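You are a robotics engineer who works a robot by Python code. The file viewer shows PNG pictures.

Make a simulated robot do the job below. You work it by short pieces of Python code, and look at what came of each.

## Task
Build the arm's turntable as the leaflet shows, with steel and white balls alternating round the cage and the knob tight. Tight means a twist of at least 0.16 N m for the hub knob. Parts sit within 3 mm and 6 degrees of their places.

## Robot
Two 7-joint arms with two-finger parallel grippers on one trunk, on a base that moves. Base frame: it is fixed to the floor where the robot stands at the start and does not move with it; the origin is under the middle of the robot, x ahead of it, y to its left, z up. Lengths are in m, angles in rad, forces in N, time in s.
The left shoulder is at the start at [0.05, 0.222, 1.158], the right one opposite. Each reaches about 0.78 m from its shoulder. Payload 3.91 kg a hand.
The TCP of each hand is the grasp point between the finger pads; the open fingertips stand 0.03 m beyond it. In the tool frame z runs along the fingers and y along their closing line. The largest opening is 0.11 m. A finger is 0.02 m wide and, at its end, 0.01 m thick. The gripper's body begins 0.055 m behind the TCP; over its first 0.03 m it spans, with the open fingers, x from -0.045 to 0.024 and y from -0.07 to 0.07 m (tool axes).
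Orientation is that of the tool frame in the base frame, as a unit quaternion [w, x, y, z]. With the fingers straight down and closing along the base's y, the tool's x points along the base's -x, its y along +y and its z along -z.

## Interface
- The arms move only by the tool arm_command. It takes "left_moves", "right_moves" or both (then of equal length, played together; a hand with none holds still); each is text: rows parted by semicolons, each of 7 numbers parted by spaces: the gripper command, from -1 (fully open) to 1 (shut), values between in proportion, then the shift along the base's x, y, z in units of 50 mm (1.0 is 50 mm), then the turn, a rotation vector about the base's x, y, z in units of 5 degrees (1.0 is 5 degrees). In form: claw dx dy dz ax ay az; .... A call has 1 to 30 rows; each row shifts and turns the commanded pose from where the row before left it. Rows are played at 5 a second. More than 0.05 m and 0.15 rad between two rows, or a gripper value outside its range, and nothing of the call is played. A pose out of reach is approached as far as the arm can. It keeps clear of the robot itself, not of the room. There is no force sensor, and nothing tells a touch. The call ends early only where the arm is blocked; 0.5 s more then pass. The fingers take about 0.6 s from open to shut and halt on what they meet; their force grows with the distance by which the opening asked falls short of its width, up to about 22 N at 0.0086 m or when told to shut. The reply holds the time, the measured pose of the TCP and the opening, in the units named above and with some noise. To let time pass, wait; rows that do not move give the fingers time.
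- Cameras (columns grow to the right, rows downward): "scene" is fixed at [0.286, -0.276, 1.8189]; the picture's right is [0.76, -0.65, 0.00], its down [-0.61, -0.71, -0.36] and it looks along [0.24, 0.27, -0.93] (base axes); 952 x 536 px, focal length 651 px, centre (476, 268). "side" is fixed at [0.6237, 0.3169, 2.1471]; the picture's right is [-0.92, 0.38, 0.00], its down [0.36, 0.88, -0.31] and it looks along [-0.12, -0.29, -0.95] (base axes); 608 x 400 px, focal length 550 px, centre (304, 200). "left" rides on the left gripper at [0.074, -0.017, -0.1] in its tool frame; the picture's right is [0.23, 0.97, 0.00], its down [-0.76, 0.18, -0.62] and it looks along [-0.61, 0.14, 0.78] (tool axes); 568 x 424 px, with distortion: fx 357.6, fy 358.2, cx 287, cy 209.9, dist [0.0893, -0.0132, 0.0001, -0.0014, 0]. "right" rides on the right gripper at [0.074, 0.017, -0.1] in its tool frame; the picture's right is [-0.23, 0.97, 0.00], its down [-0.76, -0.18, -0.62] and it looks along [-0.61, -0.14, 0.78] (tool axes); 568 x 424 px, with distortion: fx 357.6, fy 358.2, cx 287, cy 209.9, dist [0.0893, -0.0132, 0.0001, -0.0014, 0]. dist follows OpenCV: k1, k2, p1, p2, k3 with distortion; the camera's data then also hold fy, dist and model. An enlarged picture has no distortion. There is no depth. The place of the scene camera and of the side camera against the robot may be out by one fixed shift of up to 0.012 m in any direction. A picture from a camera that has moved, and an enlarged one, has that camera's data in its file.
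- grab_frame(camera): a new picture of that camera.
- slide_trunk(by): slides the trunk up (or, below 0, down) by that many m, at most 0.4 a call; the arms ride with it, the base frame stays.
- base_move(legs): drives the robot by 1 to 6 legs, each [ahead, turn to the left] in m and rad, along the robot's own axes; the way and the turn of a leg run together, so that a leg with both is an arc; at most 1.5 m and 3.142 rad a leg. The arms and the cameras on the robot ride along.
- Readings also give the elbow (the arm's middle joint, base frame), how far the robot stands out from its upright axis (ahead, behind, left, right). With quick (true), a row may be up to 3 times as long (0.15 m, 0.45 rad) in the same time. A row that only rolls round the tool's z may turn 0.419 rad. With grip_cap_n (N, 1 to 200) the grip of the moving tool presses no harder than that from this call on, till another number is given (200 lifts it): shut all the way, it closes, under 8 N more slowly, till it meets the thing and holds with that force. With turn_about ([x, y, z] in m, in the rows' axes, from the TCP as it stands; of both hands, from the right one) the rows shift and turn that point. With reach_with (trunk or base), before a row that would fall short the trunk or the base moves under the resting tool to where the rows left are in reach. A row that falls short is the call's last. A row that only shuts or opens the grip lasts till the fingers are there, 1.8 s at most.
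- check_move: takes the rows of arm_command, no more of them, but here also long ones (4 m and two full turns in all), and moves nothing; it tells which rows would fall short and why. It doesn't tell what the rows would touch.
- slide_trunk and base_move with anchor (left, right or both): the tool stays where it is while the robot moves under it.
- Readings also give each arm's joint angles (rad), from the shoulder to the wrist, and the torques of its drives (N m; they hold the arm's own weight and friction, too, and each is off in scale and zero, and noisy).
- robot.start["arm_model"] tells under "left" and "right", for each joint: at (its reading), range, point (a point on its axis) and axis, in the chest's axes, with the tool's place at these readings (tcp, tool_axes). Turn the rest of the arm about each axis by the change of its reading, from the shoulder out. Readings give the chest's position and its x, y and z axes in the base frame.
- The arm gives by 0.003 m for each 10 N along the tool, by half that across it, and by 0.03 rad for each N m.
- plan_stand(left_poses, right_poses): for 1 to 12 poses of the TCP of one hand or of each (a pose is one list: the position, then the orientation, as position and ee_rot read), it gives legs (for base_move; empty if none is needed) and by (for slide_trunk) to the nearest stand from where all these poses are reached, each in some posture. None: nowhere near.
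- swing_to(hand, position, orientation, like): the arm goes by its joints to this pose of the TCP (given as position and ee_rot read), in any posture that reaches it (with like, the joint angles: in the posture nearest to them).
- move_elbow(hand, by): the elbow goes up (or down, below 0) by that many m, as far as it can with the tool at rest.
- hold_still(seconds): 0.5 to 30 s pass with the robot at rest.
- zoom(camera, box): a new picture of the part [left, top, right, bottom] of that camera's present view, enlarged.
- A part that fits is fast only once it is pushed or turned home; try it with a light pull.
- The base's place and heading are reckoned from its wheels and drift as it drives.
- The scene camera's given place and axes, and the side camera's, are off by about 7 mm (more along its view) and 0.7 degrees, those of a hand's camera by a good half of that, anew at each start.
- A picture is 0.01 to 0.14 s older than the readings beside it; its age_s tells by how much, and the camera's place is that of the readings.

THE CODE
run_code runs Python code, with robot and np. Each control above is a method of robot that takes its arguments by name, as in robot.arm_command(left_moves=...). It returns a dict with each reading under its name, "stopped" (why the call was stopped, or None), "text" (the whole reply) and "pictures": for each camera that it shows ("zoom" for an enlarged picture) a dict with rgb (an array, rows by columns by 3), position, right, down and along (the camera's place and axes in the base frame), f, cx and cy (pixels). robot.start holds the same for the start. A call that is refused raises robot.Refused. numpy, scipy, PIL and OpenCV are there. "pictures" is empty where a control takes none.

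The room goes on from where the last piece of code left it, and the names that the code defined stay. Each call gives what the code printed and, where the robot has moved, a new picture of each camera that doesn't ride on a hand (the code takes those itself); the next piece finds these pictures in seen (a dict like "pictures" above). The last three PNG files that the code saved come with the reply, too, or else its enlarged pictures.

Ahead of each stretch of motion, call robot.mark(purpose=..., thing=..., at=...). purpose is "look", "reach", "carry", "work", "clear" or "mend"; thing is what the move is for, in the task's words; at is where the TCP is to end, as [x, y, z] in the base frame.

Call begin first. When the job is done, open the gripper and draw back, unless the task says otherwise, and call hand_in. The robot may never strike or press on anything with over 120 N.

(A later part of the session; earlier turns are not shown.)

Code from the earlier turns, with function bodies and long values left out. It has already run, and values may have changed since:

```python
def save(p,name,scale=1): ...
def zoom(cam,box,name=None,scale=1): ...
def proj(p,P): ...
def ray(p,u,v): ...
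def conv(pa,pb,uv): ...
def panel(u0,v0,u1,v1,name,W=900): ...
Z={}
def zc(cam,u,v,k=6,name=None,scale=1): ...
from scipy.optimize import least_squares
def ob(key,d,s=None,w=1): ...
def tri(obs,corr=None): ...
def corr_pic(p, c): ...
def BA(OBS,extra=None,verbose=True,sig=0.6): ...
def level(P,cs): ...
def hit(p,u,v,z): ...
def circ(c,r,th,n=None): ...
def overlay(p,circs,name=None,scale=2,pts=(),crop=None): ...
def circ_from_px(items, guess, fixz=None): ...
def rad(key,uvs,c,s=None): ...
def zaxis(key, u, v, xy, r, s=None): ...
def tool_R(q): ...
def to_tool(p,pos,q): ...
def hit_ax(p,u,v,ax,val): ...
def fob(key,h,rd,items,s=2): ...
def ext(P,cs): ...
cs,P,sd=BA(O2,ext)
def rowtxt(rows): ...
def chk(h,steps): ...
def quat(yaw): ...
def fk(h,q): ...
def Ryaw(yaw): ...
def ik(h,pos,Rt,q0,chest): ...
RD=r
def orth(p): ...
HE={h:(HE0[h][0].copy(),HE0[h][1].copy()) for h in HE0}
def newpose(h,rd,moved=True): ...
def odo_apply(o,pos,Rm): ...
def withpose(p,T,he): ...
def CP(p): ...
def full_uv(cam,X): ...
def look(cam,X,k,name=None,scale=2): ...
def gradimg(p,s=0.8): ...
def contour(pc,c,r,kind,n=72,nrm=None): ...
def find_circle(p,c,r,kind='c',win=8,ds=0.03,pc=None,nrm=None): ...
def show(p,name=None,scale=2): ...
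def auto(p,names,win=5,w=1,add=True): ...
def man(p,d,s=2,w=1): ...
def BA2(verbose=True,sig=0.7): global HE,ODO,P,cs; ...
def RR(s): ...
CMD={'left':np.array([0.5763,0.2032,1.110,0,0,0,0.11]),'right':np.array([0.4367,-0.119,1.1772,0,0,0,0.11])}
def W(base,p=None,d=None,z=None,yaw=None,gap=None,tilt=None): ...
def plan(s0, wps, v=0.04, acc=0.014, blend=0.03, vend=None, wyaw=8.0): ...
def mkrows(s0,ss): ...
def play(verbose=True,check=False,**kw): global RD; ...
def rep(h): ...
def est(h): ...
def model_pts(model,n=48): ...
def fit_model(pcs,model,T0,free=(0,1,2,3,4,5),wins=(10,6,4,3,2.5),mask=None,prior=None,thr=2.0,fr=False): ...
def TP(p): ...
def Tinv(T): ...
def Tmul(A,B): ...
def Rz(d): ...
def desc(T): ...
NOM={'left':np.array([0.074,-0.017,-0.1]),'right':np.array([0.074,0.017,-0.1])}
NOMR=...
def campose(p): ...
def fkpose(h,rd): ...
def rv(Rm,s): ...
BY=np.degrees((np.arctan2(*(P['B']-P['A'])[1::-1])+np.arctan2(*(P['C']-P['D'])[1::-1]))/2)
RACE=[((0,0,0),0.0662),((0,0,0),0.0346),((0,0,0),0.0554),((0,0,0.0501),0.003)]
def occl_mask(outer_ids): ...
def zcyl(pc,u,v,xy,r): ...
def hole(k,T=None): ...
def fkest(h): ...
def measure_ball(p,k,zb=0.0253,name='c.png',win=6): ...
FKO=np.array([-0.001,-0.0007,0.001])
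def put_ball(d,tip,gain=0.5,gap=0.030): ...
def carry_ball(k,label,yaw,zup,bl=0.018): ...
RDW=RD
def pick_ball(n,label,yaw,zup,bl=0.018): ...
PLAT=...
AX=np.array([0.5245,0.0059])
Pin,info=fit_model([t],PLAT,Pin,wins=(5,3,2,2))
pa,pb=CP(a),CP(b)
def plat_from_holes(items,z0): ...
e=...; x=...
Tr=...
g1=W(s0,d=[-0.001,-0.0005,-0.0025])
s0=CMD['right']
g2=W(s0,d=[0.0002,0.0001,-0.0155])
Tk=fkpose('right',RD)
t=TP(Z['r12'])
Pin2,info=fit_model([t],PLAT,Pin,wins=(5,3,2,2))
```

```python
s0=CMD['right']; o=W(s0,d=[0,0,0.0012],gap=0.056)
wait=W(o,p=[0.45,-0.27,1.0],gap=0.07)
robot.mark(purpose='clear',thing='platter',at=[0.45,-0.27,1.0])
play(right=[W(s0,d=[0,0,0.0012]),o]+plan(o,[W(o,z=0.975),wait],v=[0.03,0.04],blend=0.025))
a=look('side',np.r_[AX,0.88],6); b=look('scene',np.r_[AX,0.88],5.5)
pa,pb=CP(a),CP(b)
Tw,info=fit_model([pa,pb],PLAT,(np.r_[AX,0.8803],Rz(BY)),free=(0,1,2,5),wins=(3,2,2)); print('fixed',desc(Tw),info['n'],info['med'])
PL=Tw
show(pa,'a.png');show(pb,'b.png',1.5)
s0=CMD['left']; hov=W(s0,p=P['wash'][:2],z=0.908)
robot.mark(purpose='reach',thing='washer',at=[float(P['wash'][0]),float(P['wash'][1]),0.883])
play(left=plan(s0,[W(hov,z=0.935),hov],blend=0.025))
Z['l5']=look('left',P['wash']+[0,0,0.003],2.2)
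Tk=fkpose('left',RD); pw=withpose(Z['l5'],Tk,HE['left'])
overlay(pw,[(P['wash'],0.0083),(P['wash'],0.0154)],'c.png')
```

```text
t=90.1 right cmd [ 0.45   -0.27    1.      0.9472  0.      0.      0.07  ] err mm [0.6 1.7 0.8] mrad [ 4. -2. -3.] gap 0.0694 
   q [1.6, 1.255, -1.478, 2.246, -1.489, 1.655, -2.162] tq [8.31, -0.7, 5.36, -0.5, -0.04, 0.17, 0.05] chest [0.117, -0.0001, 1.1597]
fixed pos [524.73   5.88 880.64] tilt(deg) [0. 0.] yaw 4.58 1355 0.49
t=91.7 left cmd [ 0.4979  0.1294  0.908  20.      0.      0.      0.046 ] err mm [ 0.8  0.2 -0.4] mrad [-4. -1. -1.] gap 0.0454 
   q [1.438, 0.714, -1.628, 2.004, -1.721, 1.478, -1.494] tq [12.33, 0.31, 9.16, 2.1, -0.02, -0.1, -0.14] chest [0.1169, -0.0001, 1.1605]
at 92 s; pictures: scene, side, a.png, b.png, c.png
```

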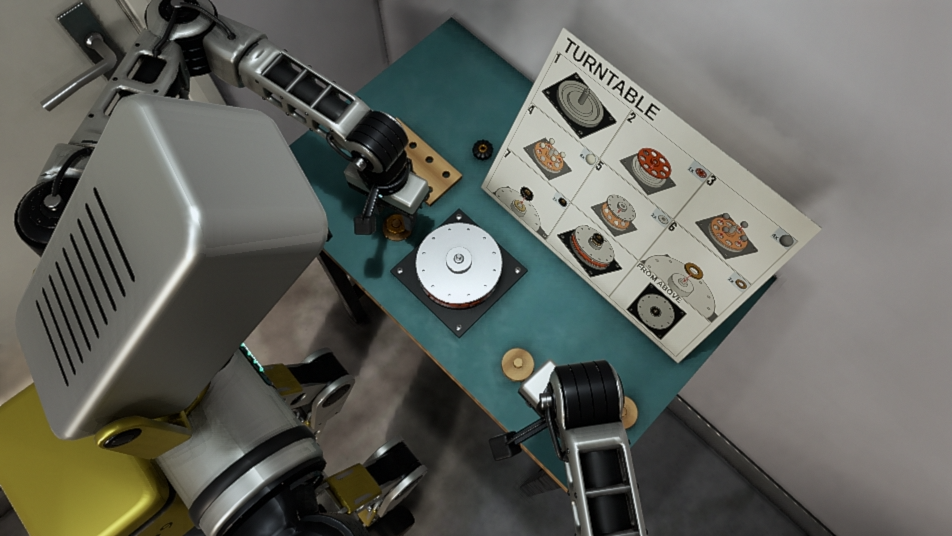

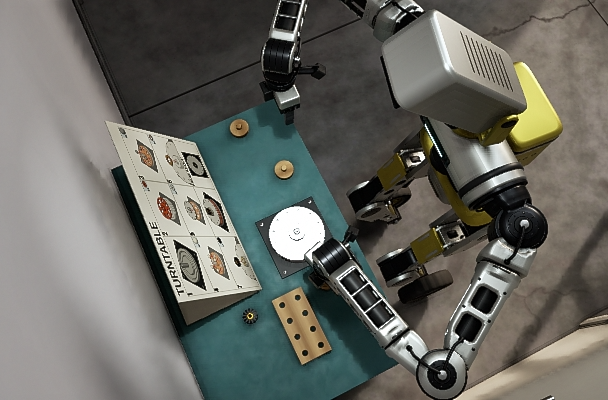

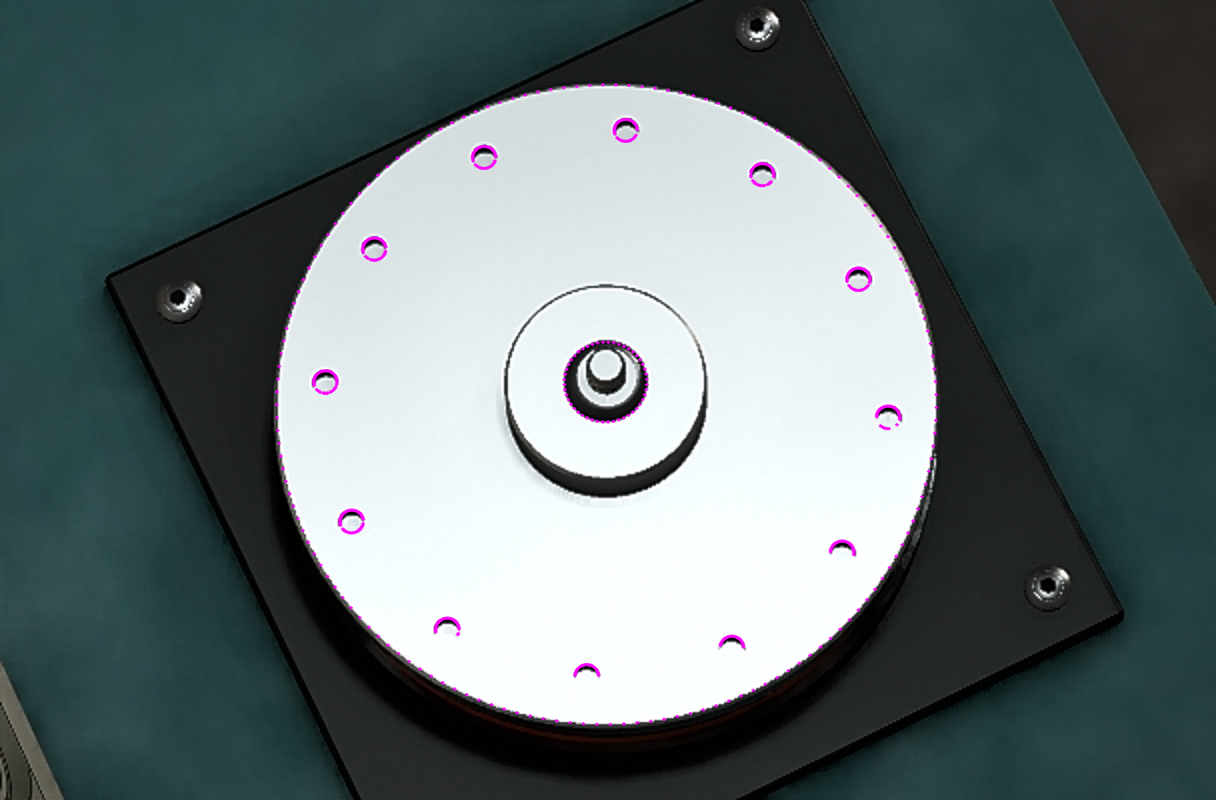

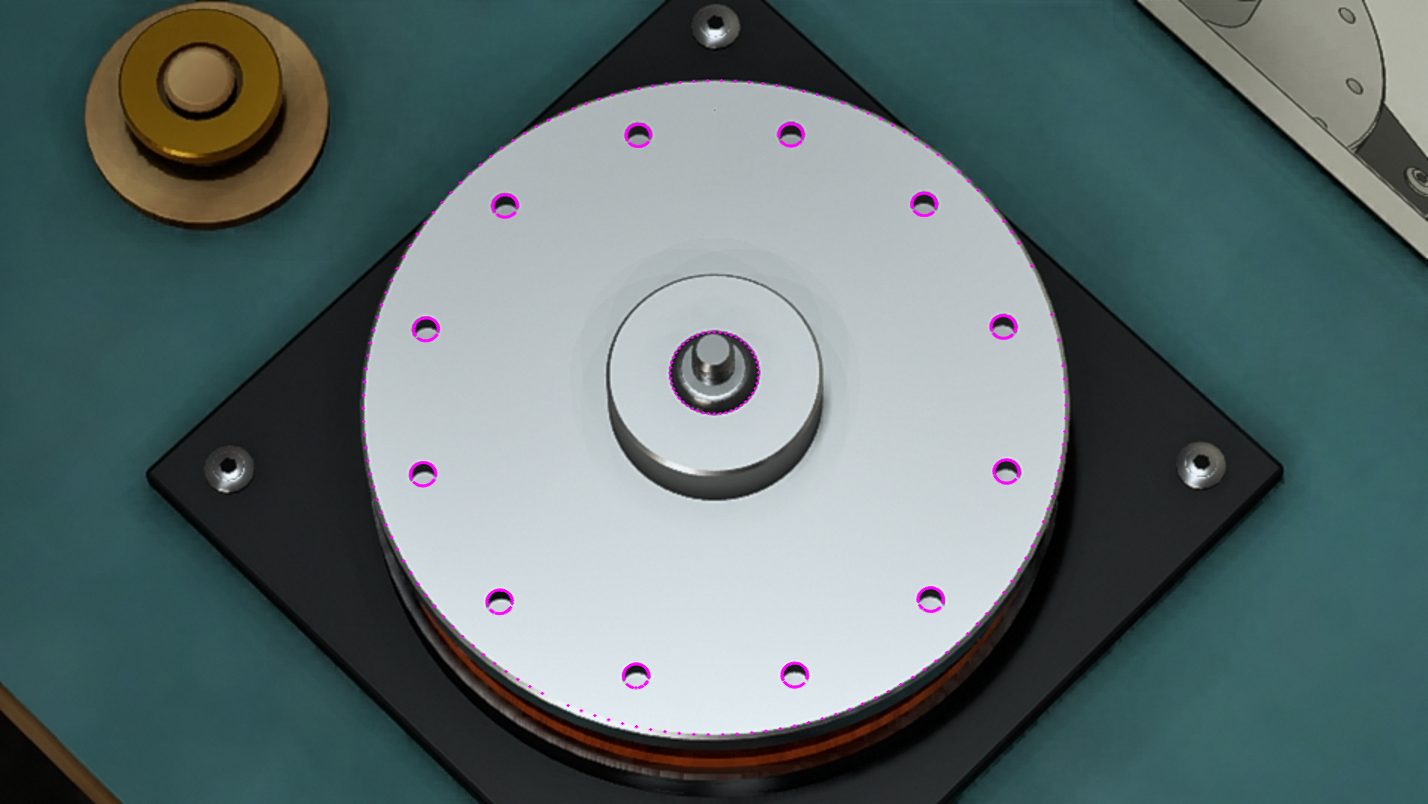

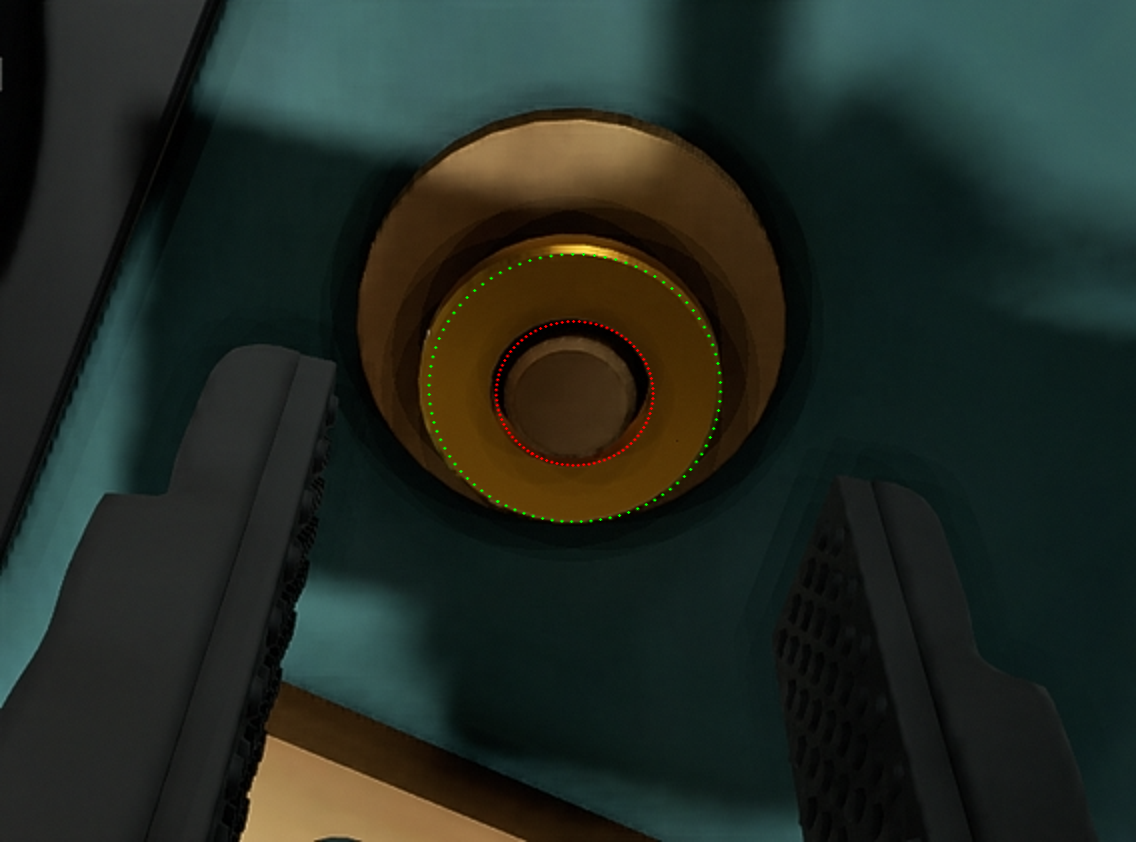

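```python
WASH=[((0,0,0),0.0083),((0,0,0),0.0153)]
pw2=withpose(Z['l_wash2'],fkpose('left',RDW),HE['left'])
Tw2,info=fit_model([pw2],WASH,(P['wash']+FKO,np.eye(3)),free=(0,1,2),wins=(12,8,4,3),prior=np.array([.003,.003,.0005,1,1,1])); print(desc(Tw2),info)
for uv in[(700,217),(700,247),(510,266),(523,295)]: print(np.array(zcyl(pw2,uv[0]/2,uv[1]/2,Tw2[0][:2],0.0159))-Tw2[0][2])
print('peg top',zcyl(pw2,660/2,439/2,Tw2[0][:2],0)[0]-Tw2[0][2])
show(pw2,'a.png')
Z['l5'].pop('found',None); pw=withpose(Z['l5'],Tk,HE['left'])
Tw3,info=fit_model([pw],WASH,(P['wash'],np.eye(3)),free=(0,1,2),wins=(5,3,2),fr=True,prior=np.array([.003,.003,.0003,1,1,1])); print(desc(Tw3),info)
print('washer-tcp',((Tw3[0]-Tk[0])*1000).round(1),'fk-cmd',((Tk[0]-CMD['left'][:3])*1000).round(1))
show(pw,'b.png')
```

```text
pos [498.3  127.95 857.65] tilt(deg) [0. 0.] yaw 0.00 {'n': 89, 'med': 0.37, 'x': array([ 1.4 , -0.75, -0.21,  0.  ,  0.  ,  0.  ]), 'dr': array([0., 0.])}
[-0.00335307 -0.02295307]
[-0.00055307 -0.02115307]
[-0.00365307 -0.02895307]
[-0.00105307 -0.02585307]
peg top 0.0020469300848522387
pos [498.13 128.97 856.86] tilt(deg) [0. 0.] yaw 0.00 {'n': 88, 'med': 0.23, 'x': array([ 0.24, -0.43,  0.  ,  0.  ,  0.  ,  0.  ]), 'dr': array([0.16, 0.17])}
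washer-tcp [ -0.5  -0.5 -52.7] fk-cmd [0.7 0.1 1.6]
at 92 s; pictures: a.png, b.png
```

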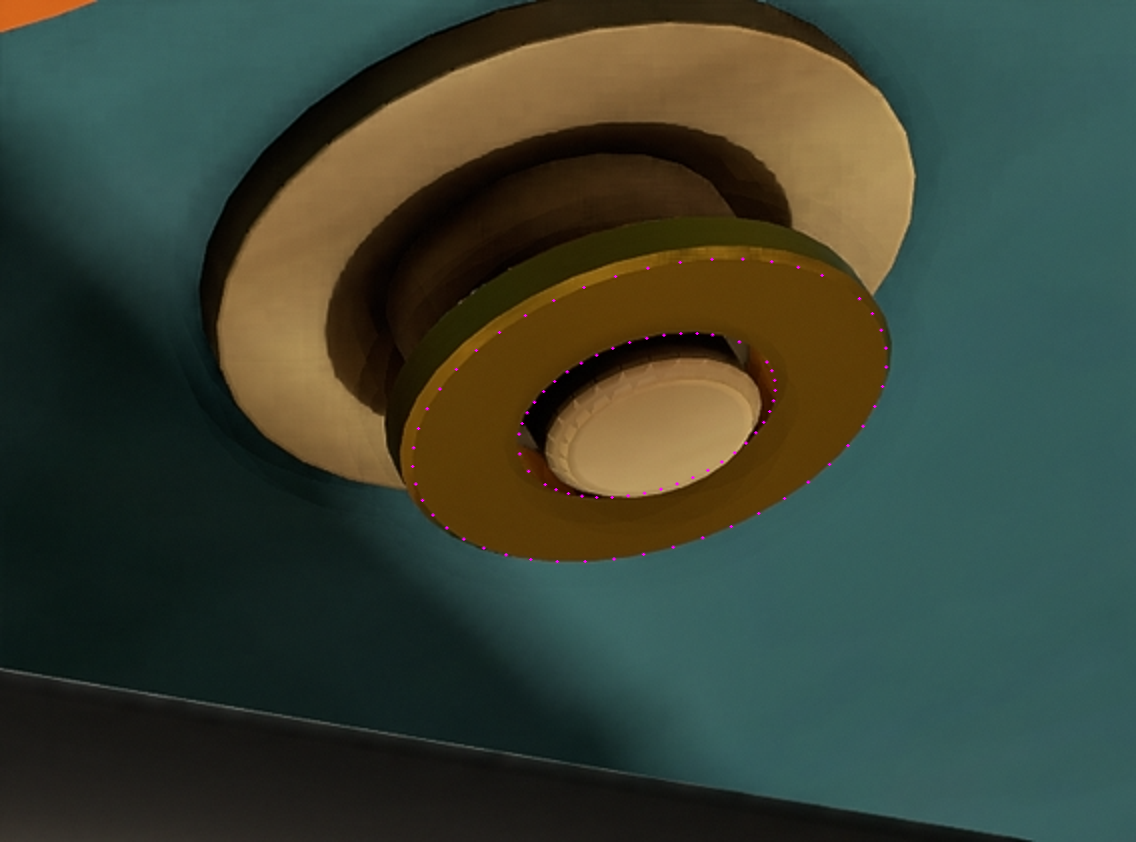

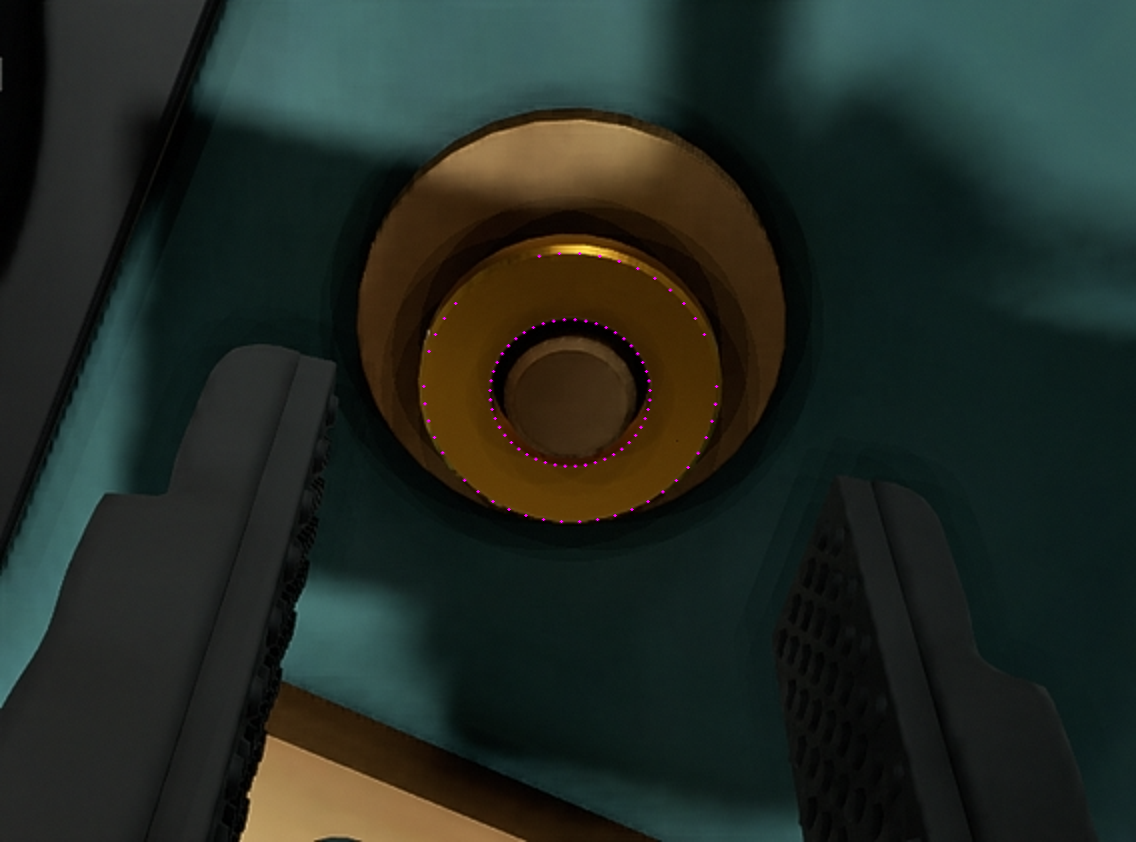

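```python
s0=CMD['left']; g=W(s0,d=[-0.0004,-0.0004,-0.0265],gap=0.042)
play(left=plan(s0,[g],v=0.02)+[W(g,gap=0.023)])
Z['l6']=look('left',P['wash']+[0,0,0.003],2.2)
WASH=[((0,0,0),0.0084),((0,0,0),0.0154)]
t=TP(Z['l6']); Win,info=fit_model([t],WASH,(np.array([0,0,0.0255]),np.diag([1,-1,-1.])),free=(0,1,2),wins=(10,6,3,2)); print('in hand',desc(Win),info['n'],info['med']); show(t,'c.png')
print(((fkpose('left',RD)[0]-Tk[0])*1000).round(1))
```

```text
t=93.2 left cmd [ 0.4975  0.129   0.8815 20.      0.      0.      0.023 ] err mm [0.6 1.1 0.2] mrad [-4. -1. -1.] gap 0.031 
   q [1.388, 0.705, -1.66, 1.983, -1.784, 1.435, -1.494] tq [12.32, -0.3, 8.48, 2.61, -0.09, 0.01, -0.1] chest [0.117, -0.0001, 1.1605]
in hand pos [ 0.15  0.04 25.04] tilt(deg) [0. 0.] yaw 0.00 87 0.27
[ -0.3   0.  -26.6]
at 93 s; pictures: scene, side, c.png
```

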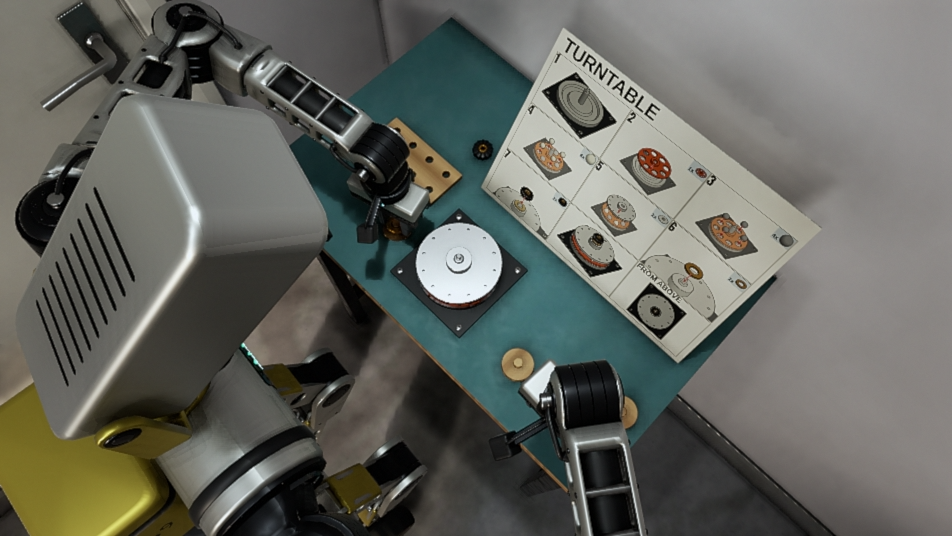

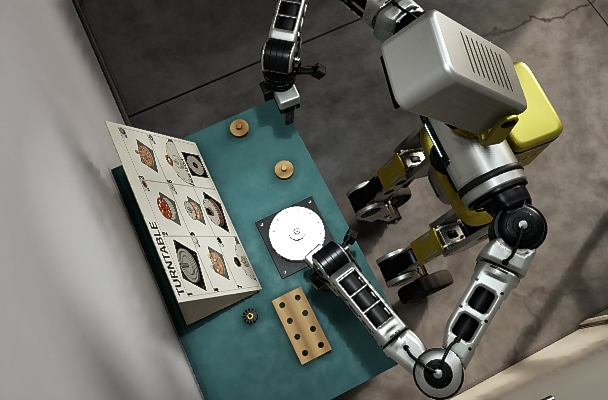

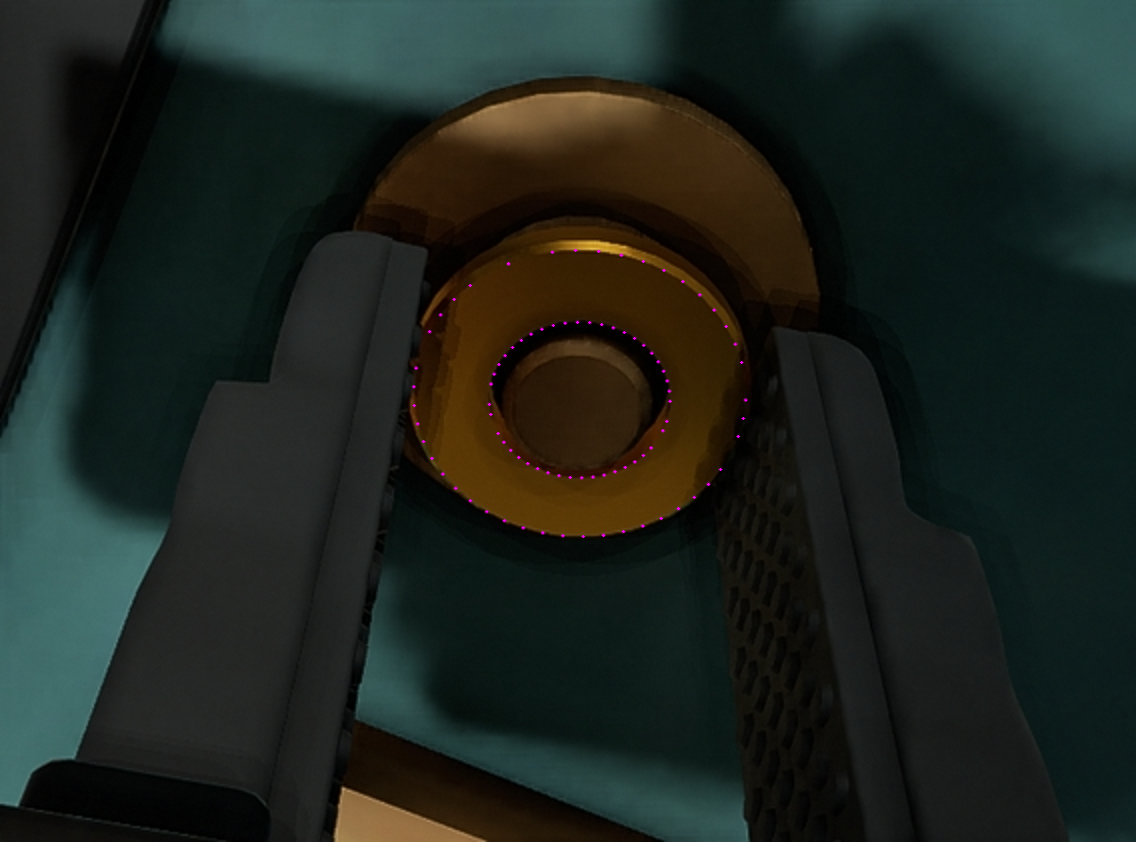

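```python
s0=CMD['left']; hov=W(s0,p=AX+[-0.0002,0.0],z=0.9315,yaw=45)
ss=plan(s0,[W(s0,z=0.892),W(s0,z=0.957),W(hov,z=0.957),hov],v=[0.012,0.03,0.035,0.012],blend=[0.003,0.03,0.012])
print(len(ss),play(left=ss,check=True))
robot.mark(purpose='carry',thing='washer',at=[float(AX[0]),float(AX[1]),0.925])
play(left=ss)
def meas_plat(p,name=None,T0=None):
    Tk=fkpose('left',RD); p.pop('found',None); pw=withpose(p,Tk,HE['left'])
    T0=T0 or (PL[0]+[0,-0.0003,0.001],PL[1])
    Tp,info=fit_model([pw],PLAT[1:],T0,free=(0,1,2,5),wins=(8,5,3,2,2),prior=np.array([.002,.002,.001,.1,.1,.03]))
    if name: show(pw,name)
    return Tk,Tp,pw,info
Z['l7']=look('left',np.r_[AX,0.89],1.05); Tk,Tp,pw,info=meas_plat(Z['l7'],'a.png'); print(desc(Tp),info['n'],info['med'])
Z['l8']=look('left',np.r_[AX,0.903],3)
t=TP(Z['l8']); Win,info=fit_model([t],WASH,Win,free=(0,1,2),wins=(6,3,2)); print('in hand',desc(Win),info['n'],info['med'])
Ww=Tmul(Tk,Win); print('axis-washer',((Tp[0]-Ww[0])*1000).round(2),'tips above hub',(Tk[0][2]-0.03-Tp[0][2]-0.0137)*1000)
t['found'].append(contour(withpose(Z['l8'],Tk,HE['left']),Tp[0]+[0,0,0.0258],0.003,'c'))
show(t,'c.png')
```

```text
10 every row is in reach
t=95.6 left cmd [ 0.5243  0.0059  0.9315 45.      0.      0.      0.023 ] err mm [-1.2  0.2 -1.4] mrad [-2. -1. -4.] gap 0.031 
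   q [1.47, 0.288, -1.578, 1.689, -1.672, 1.545, -0.953] tq [13.09, -0.24, 9.2, 2.2, -0.09, -0.12, -0.09] chest [0.1169, -0.0001, 1.1605]
pos [525.14   5.6  882.28] tilt(deg) [0. 0.] yaw 4.68 505 0.26
in hand pos [ 0.19  0.01 25.  ] tilt(deg) [0. 0.] yaw 0.00 91 0.25
axis-washer [  0.78  -0.25 -24.86] tips above hub 6.161773460147947
at 96 s; pictures: scene, side, a.png, c.png
```

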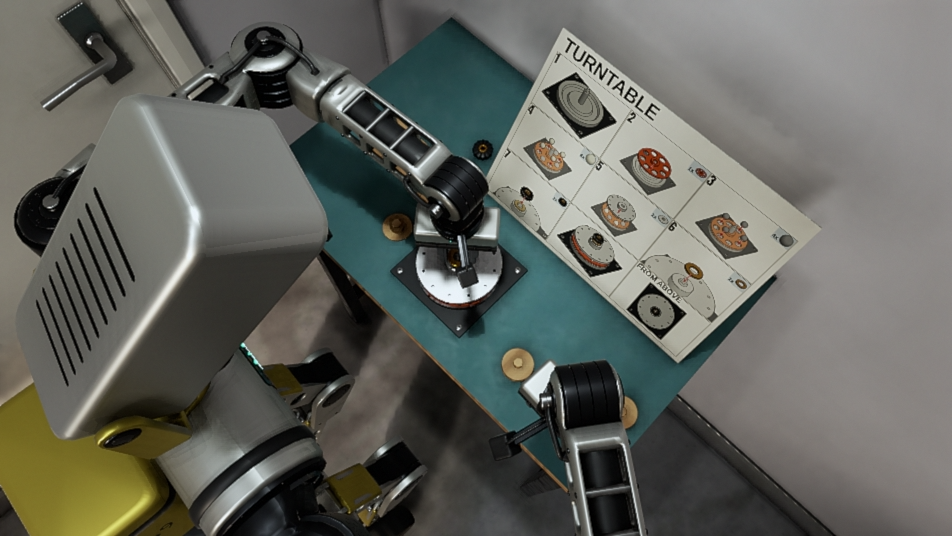

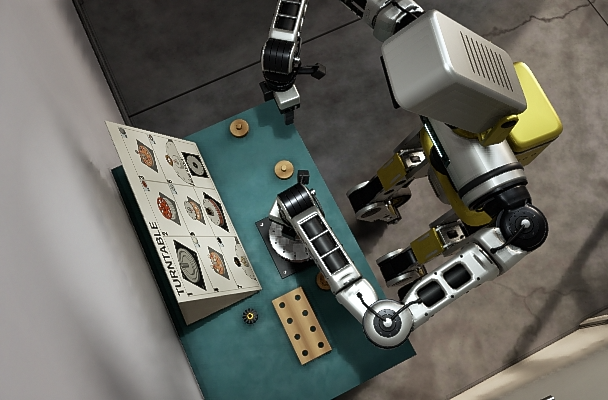

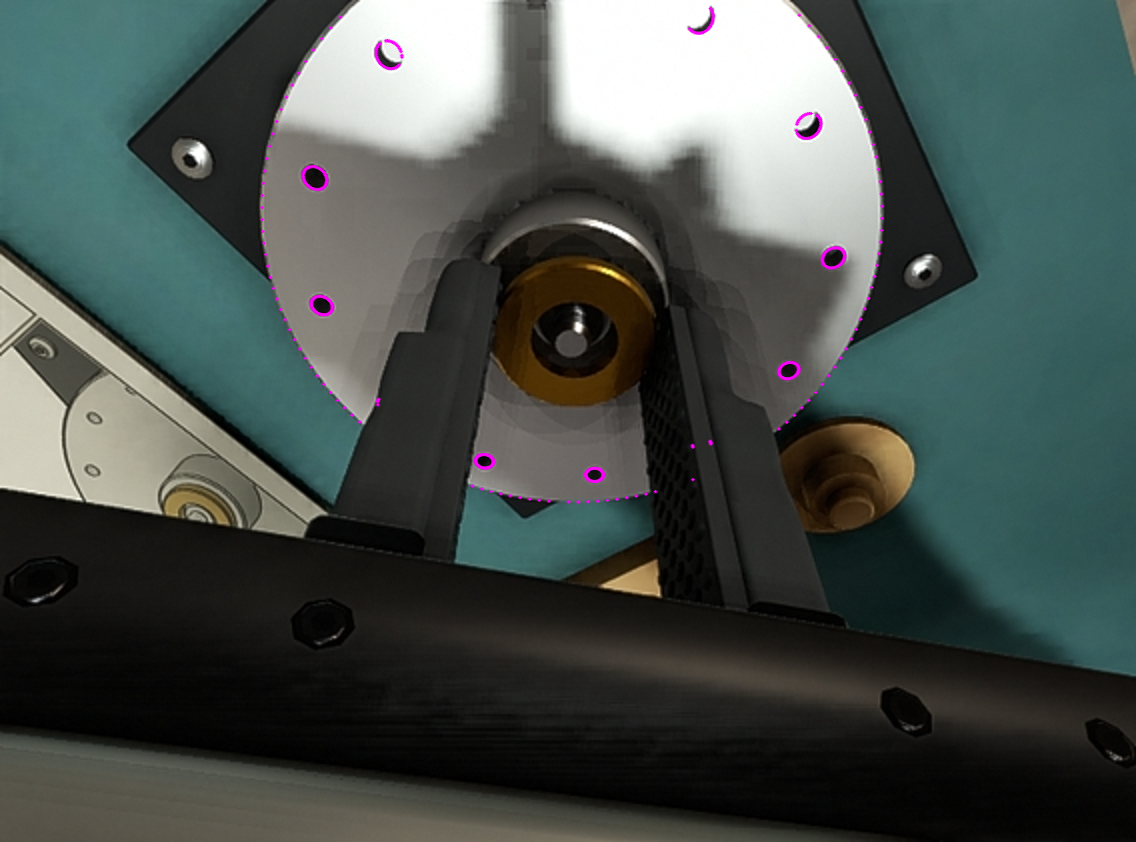

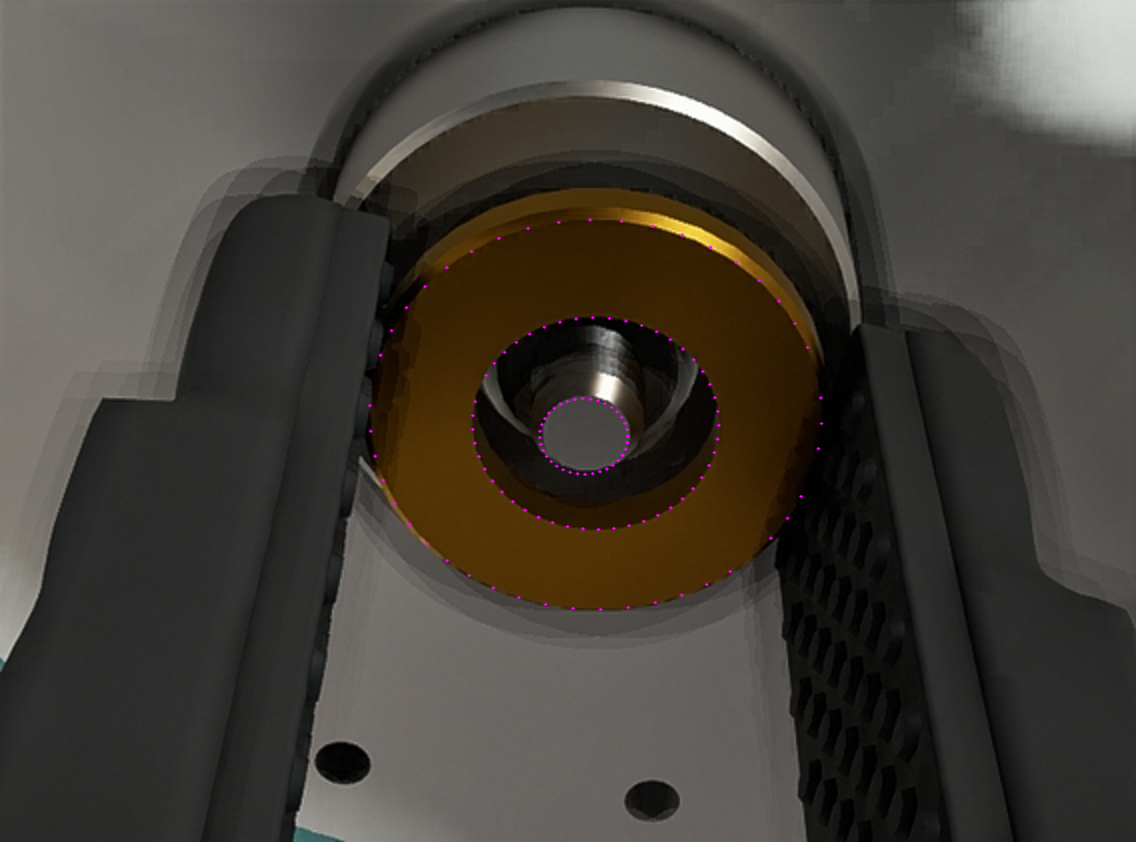

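```python
s0=CMD['left']; g=W(s0,d=[0.0005,-0.00015,-0.0057])
play(left=plan(s0,[g],v=0.004))
Z['l7']=look('left',np.r_[AX,0.89],1.05); Tk,Tp,pw,info=meas_plat(Z['l7']); print(desc(Tp),info['n'],info['med'])
Z['l8']=look('left',np.r_[AX,0.899],3)
t=TP(Z['l8']); Win,info=fit_model([t],WASH,Win,free=(0,1,2),wins=(6,3,2)); print('in hand',desc(Win),info['n'],info['med'])
Ww=Tmul(Tk,Win); print('axis-washer',((Tp[0]-Ww[0])*1000).round(2),'tips above hub',(Tk[0][2]-0.03-Tp[0][2]-0.0137)*1000)
show(t,'c.png')
```

```text
t=96.4 left cmd [ 0.5248  0.0058  0.9258 45.      0.      0.      0.023 ] err mm [ 0.7  0.7 -0.5] mrad [ 1. -2. -1.] gap 0.031 
   q [1.461, 0.286, -1.585, 1.682, -1.681, 1.536, -0.958] tq [13.76, -1.32, 9.36, 1.43, -0.04, -0.03, -0.12] chest [0.117, -0.0001, 1.1605]
pos [524.86   5.27 881.7 ] tilt(deg) [0. 0.] yaw 4.58 505 0.27
in hand pos [ 0.17  0.03 25.01] tilt(deg) [0. 0.] yaw 0.00 88 0.22
axis-washer [ -0.41  -0.36 -19.9 ] tips above hub 1.2123370069366153
at 96 s; pictures: scene, side, c.png
```

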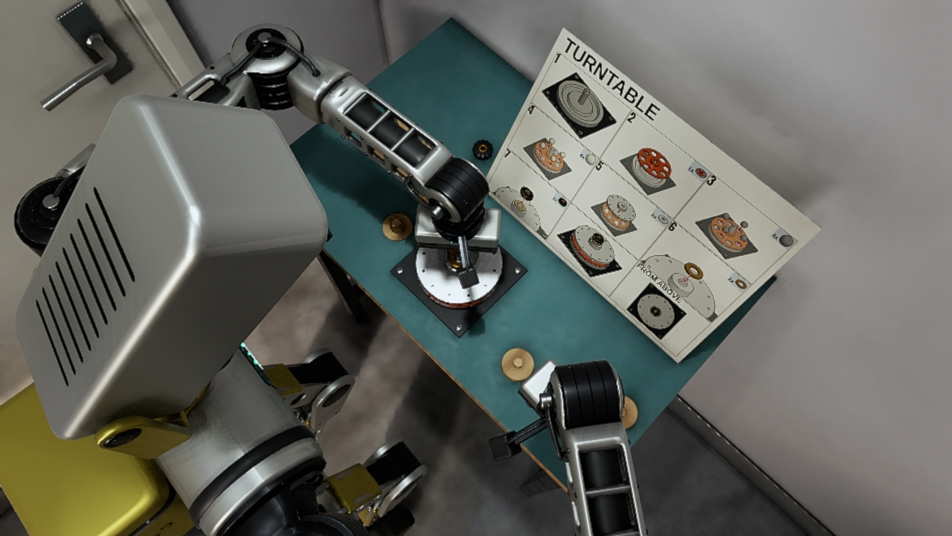

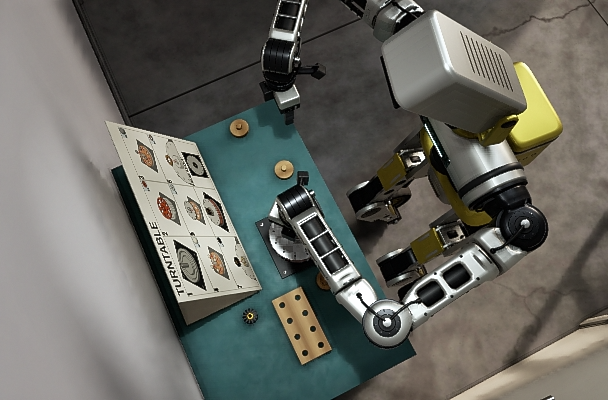

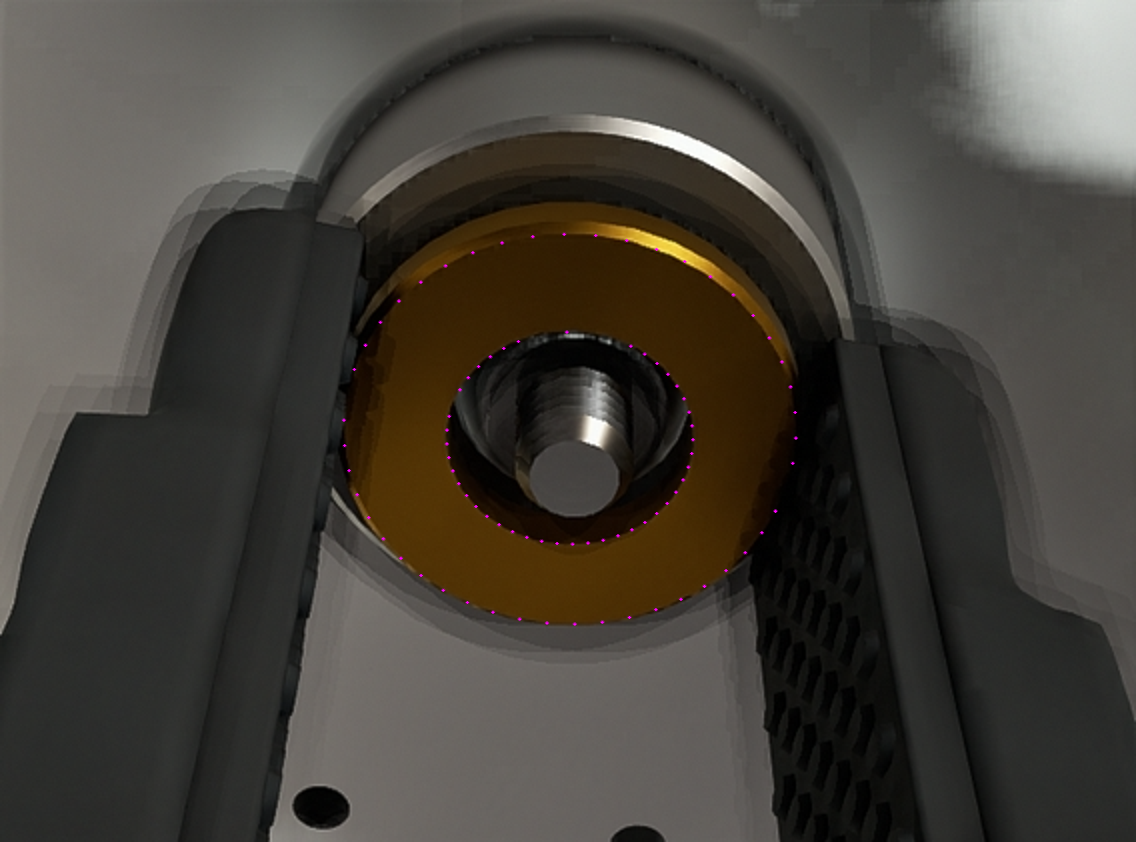

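```python
s0=CMD['left']; g=W(s0,d=[-0.0001,-0.0001,-0.0009])
play(left=[g,g,W(g,gap=0.042)])
Z['l7']=look('left',np.r_[AX,0.89],1.05); Tk,Tp,pw,info=meas_plat(Z['l7']); print(desc(Tp),info['n'],info['med'])
Z['l8']=look('left',np.r_[AX,0.899],3)
pw=withpose(Z['l8'],Tk,HE['left']); Ww,info=fit_model([pw],WASH,(Tp[0]+[0,0,0.0177],np.eye(3)),free=(0,1,2,3,4),wins=(10,6,3,2)); print(desc(Ww),'washer-platter',((Ww[0]-Tp[0])*1000).round(2),info['med'])
show(pw,'c.png')
hz=look('scene',Tk[0]+[0,0,0.08],5,'a.png',1.5); hs=look('side',Tk[0]+[0,0,0.08],4,'b.png',2)
```

```text
t=97.3 left cmd [ 0.5247  0.0056  0.9249 45.      0.      0.      0.042 ] err mm [ 0.1 -0.1 -0.7] mrad [ 0.  0. -4.] gap 0.0421 
   q [1.459, 0.284, -1.588, 1.682, -1.682, 1.536, -0.956] tq [13.68, -1.18, 9.49, 1.84, -0.13, -0.06, -0.04] chest [0.1169, -0.0001, 1.1604]
pos [523.88   6.24 881.24] tilt(deg) [0. 0.] yaw 4.48 520 0.26
pos [524.24   6.24 898.81] tilt(deg) [ 0.18 -0.21] yaw 0.00 washer-platter [ 0.36  0.   17.57] 0.24
at 97 s; pictures: scene, side, c.png, a.png, b.png
```

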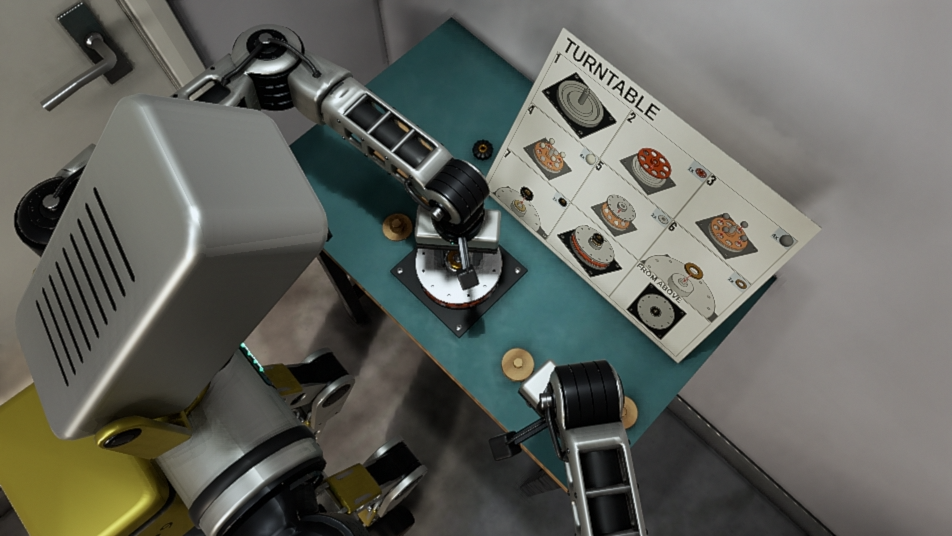

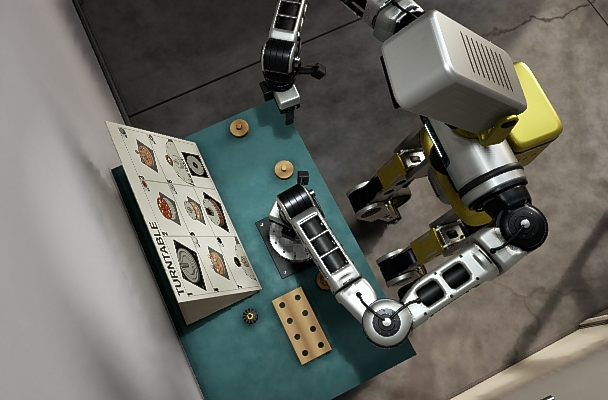

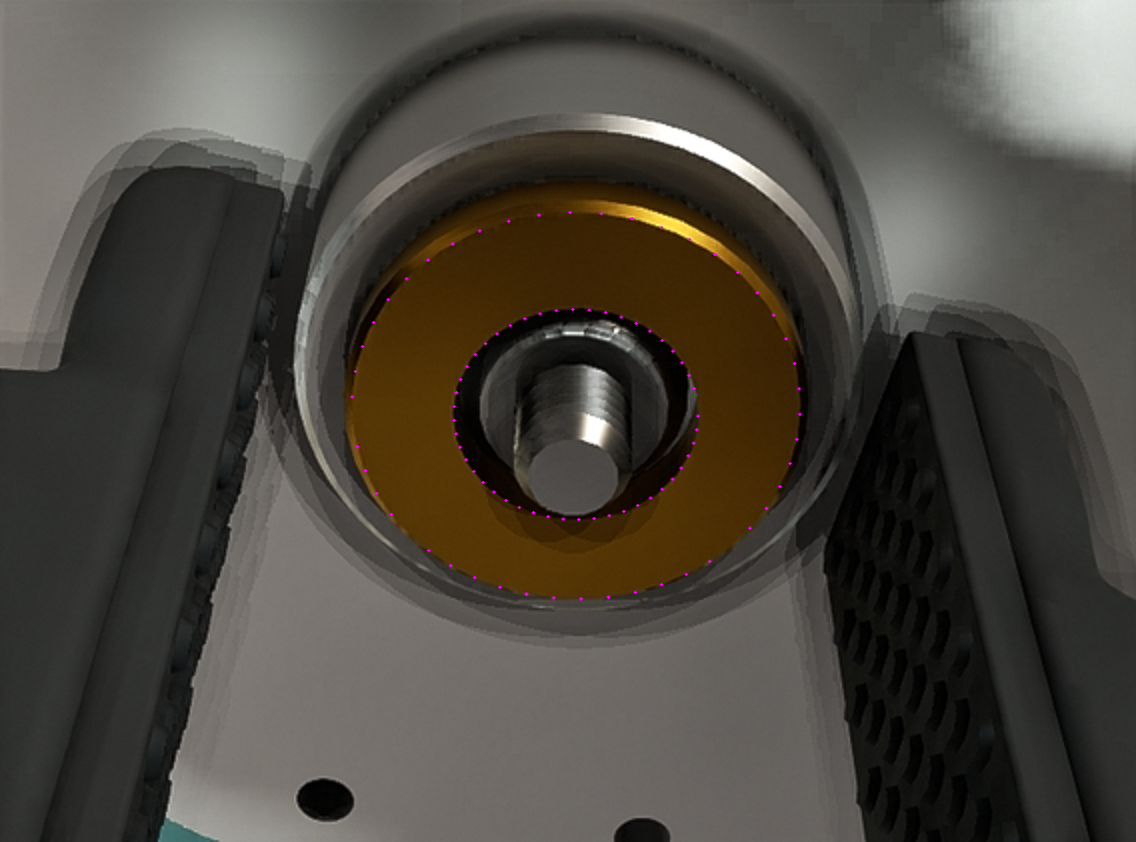

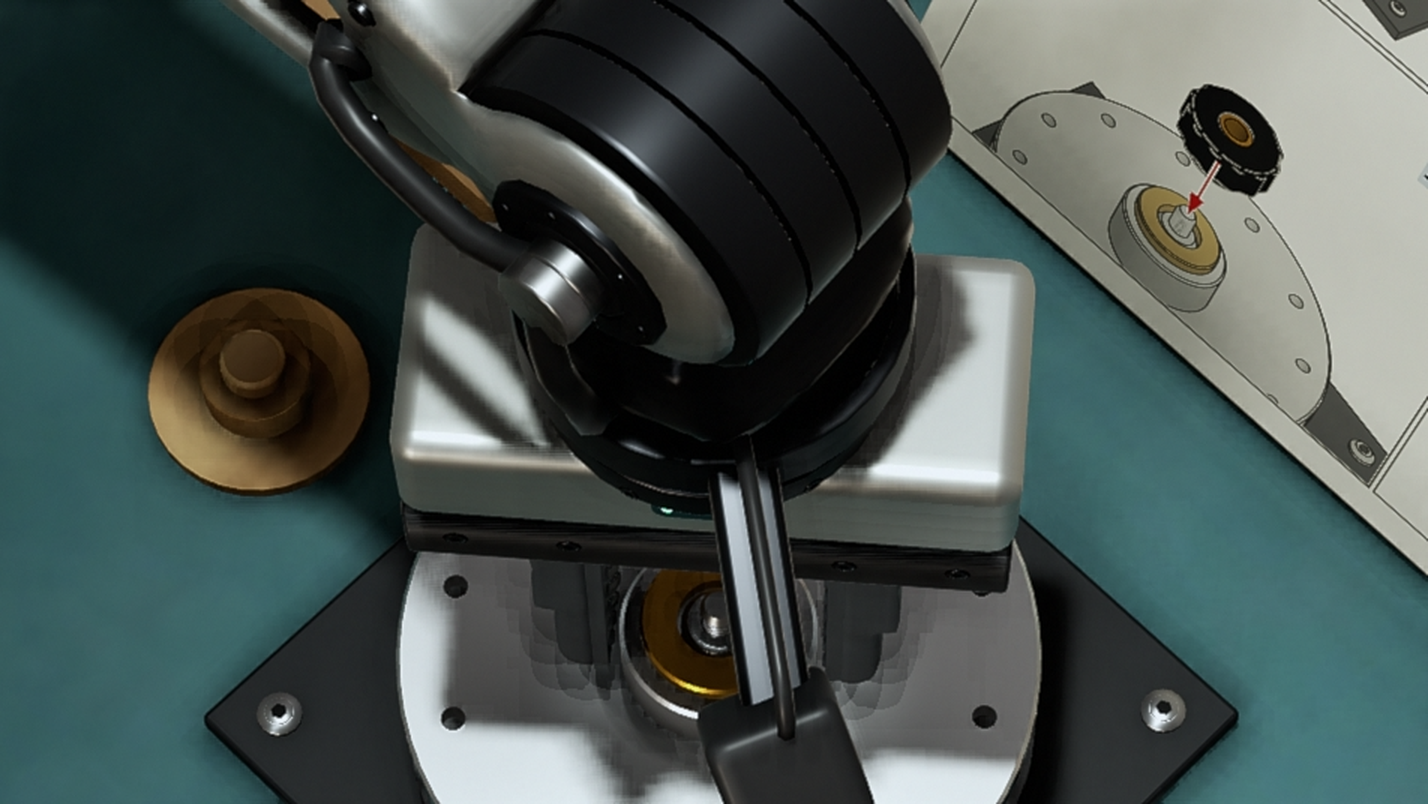

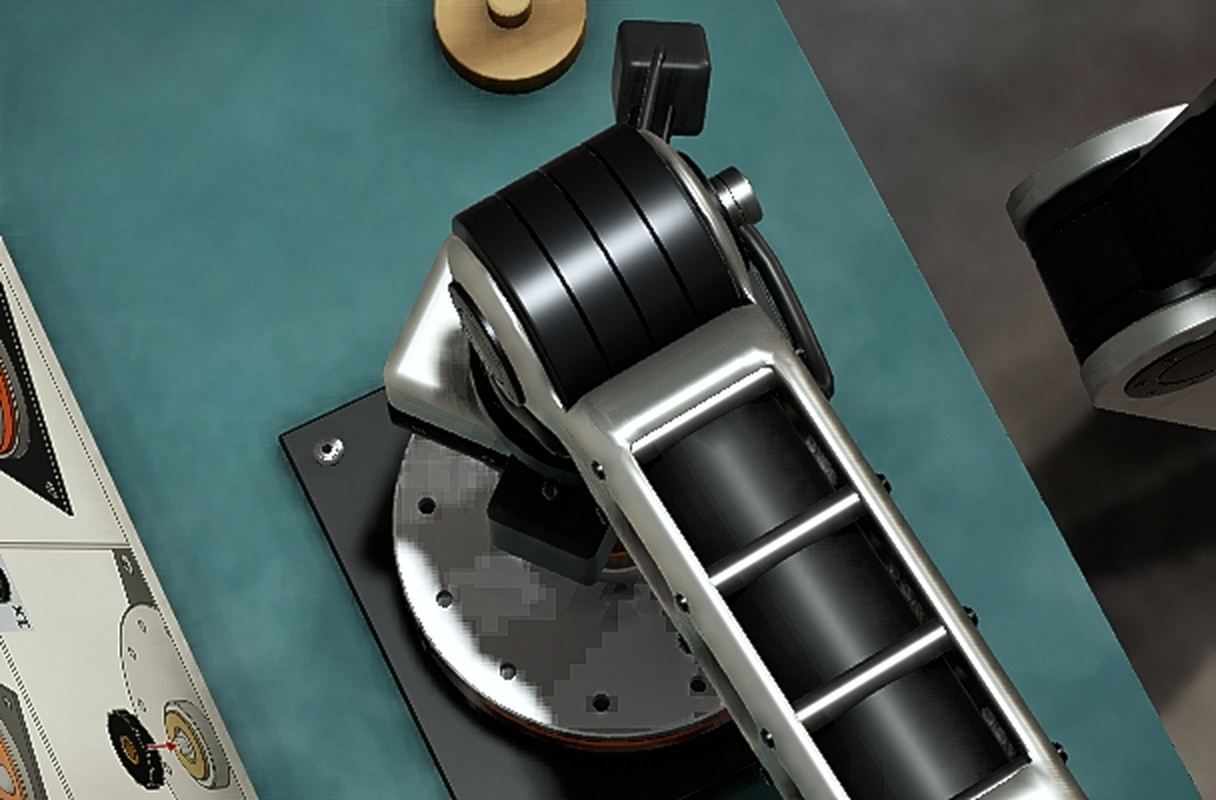

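```python
Tk=fkpose('left',RD); Tt=(Tk[0]+(PL[0]-Tp[0]),Tk[1])
def intool(p,T):
    o=dict(p); o['position']=T[1].T@(p['position']-T[0])
    for k in('right','down','along'): o[k]=T[1].T@p[k]
    return o
ts=intool(CP(hz),Tt); td=intool(CP(hs),Tt)
print('housing lower corners',[(hit_ax(ts,u/1.5,v/1.5,2,-0.055)*1000).round(1) for u,v in [(405,548),(1007,592)]],[(hit_ax(ts,u/1.5,v/1.5,0,0.0235)*1000).round(1) for u,v in [(398,500),(1016,545),(392,440),(1026,478)]])
print('motor box',[(hit_ax(td,u/2,v/2,0,-0.045)*1000).round(1) for u,v in [(492,545),(597,586),(487,513),(600,555)]])
c1=look('scene',Tt[0]+Tt[1]@np.array([0.08,-0.017,-0.11]),10,'a.png',1.2); c2=look('side',Tt[0]+Tt[1]@np.array([0.08,-0.017,-0.11]),10,'b.png',2)
tc1=intool(CP(c1),Tt); tc2=intool(CP(c2),Tt)
# camera box model: cube behind the lens
def cambox(w,hh,f,bk):
    c,Rm=NOM['left'],NOMR['left']
    return np.array([c+Rm@np.array([sx*w,sy*hh,z]) for sx in(-1,1) for sy in(-1,1) for z in(f,-bk)])
for t,nm,s in((tc1,'a.png',1.2),(tc2,'b.png',2)): overlay(t,[],nm,s,pts=list(cambox(0.013,0.013,0.0,0.026)))
e1=look('scene',[0.70,0.10,0.93],3.2,'c.png',1.3)
```

```text
housing lower corners [array([ 22.6,  56.5, -55. ]), array([ 22.6, -54.6, -55. ])] [array([ 23.5,  55.9, -79.5]), array([ 23.5, -55.1, -79.5]), array([  23.5,   55.1, -106.2]), array([  23.5,  -55.4, -109.7])]
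motor box [array([-45. , -13.8, -62.1]), array([-45. ,  17.4, -66.1]), array([-45. , -13.7, -96.5]), array([ -45. ,   19. , -102.8])]
at 97 s; pictures: a.png, b.png, c.png
```

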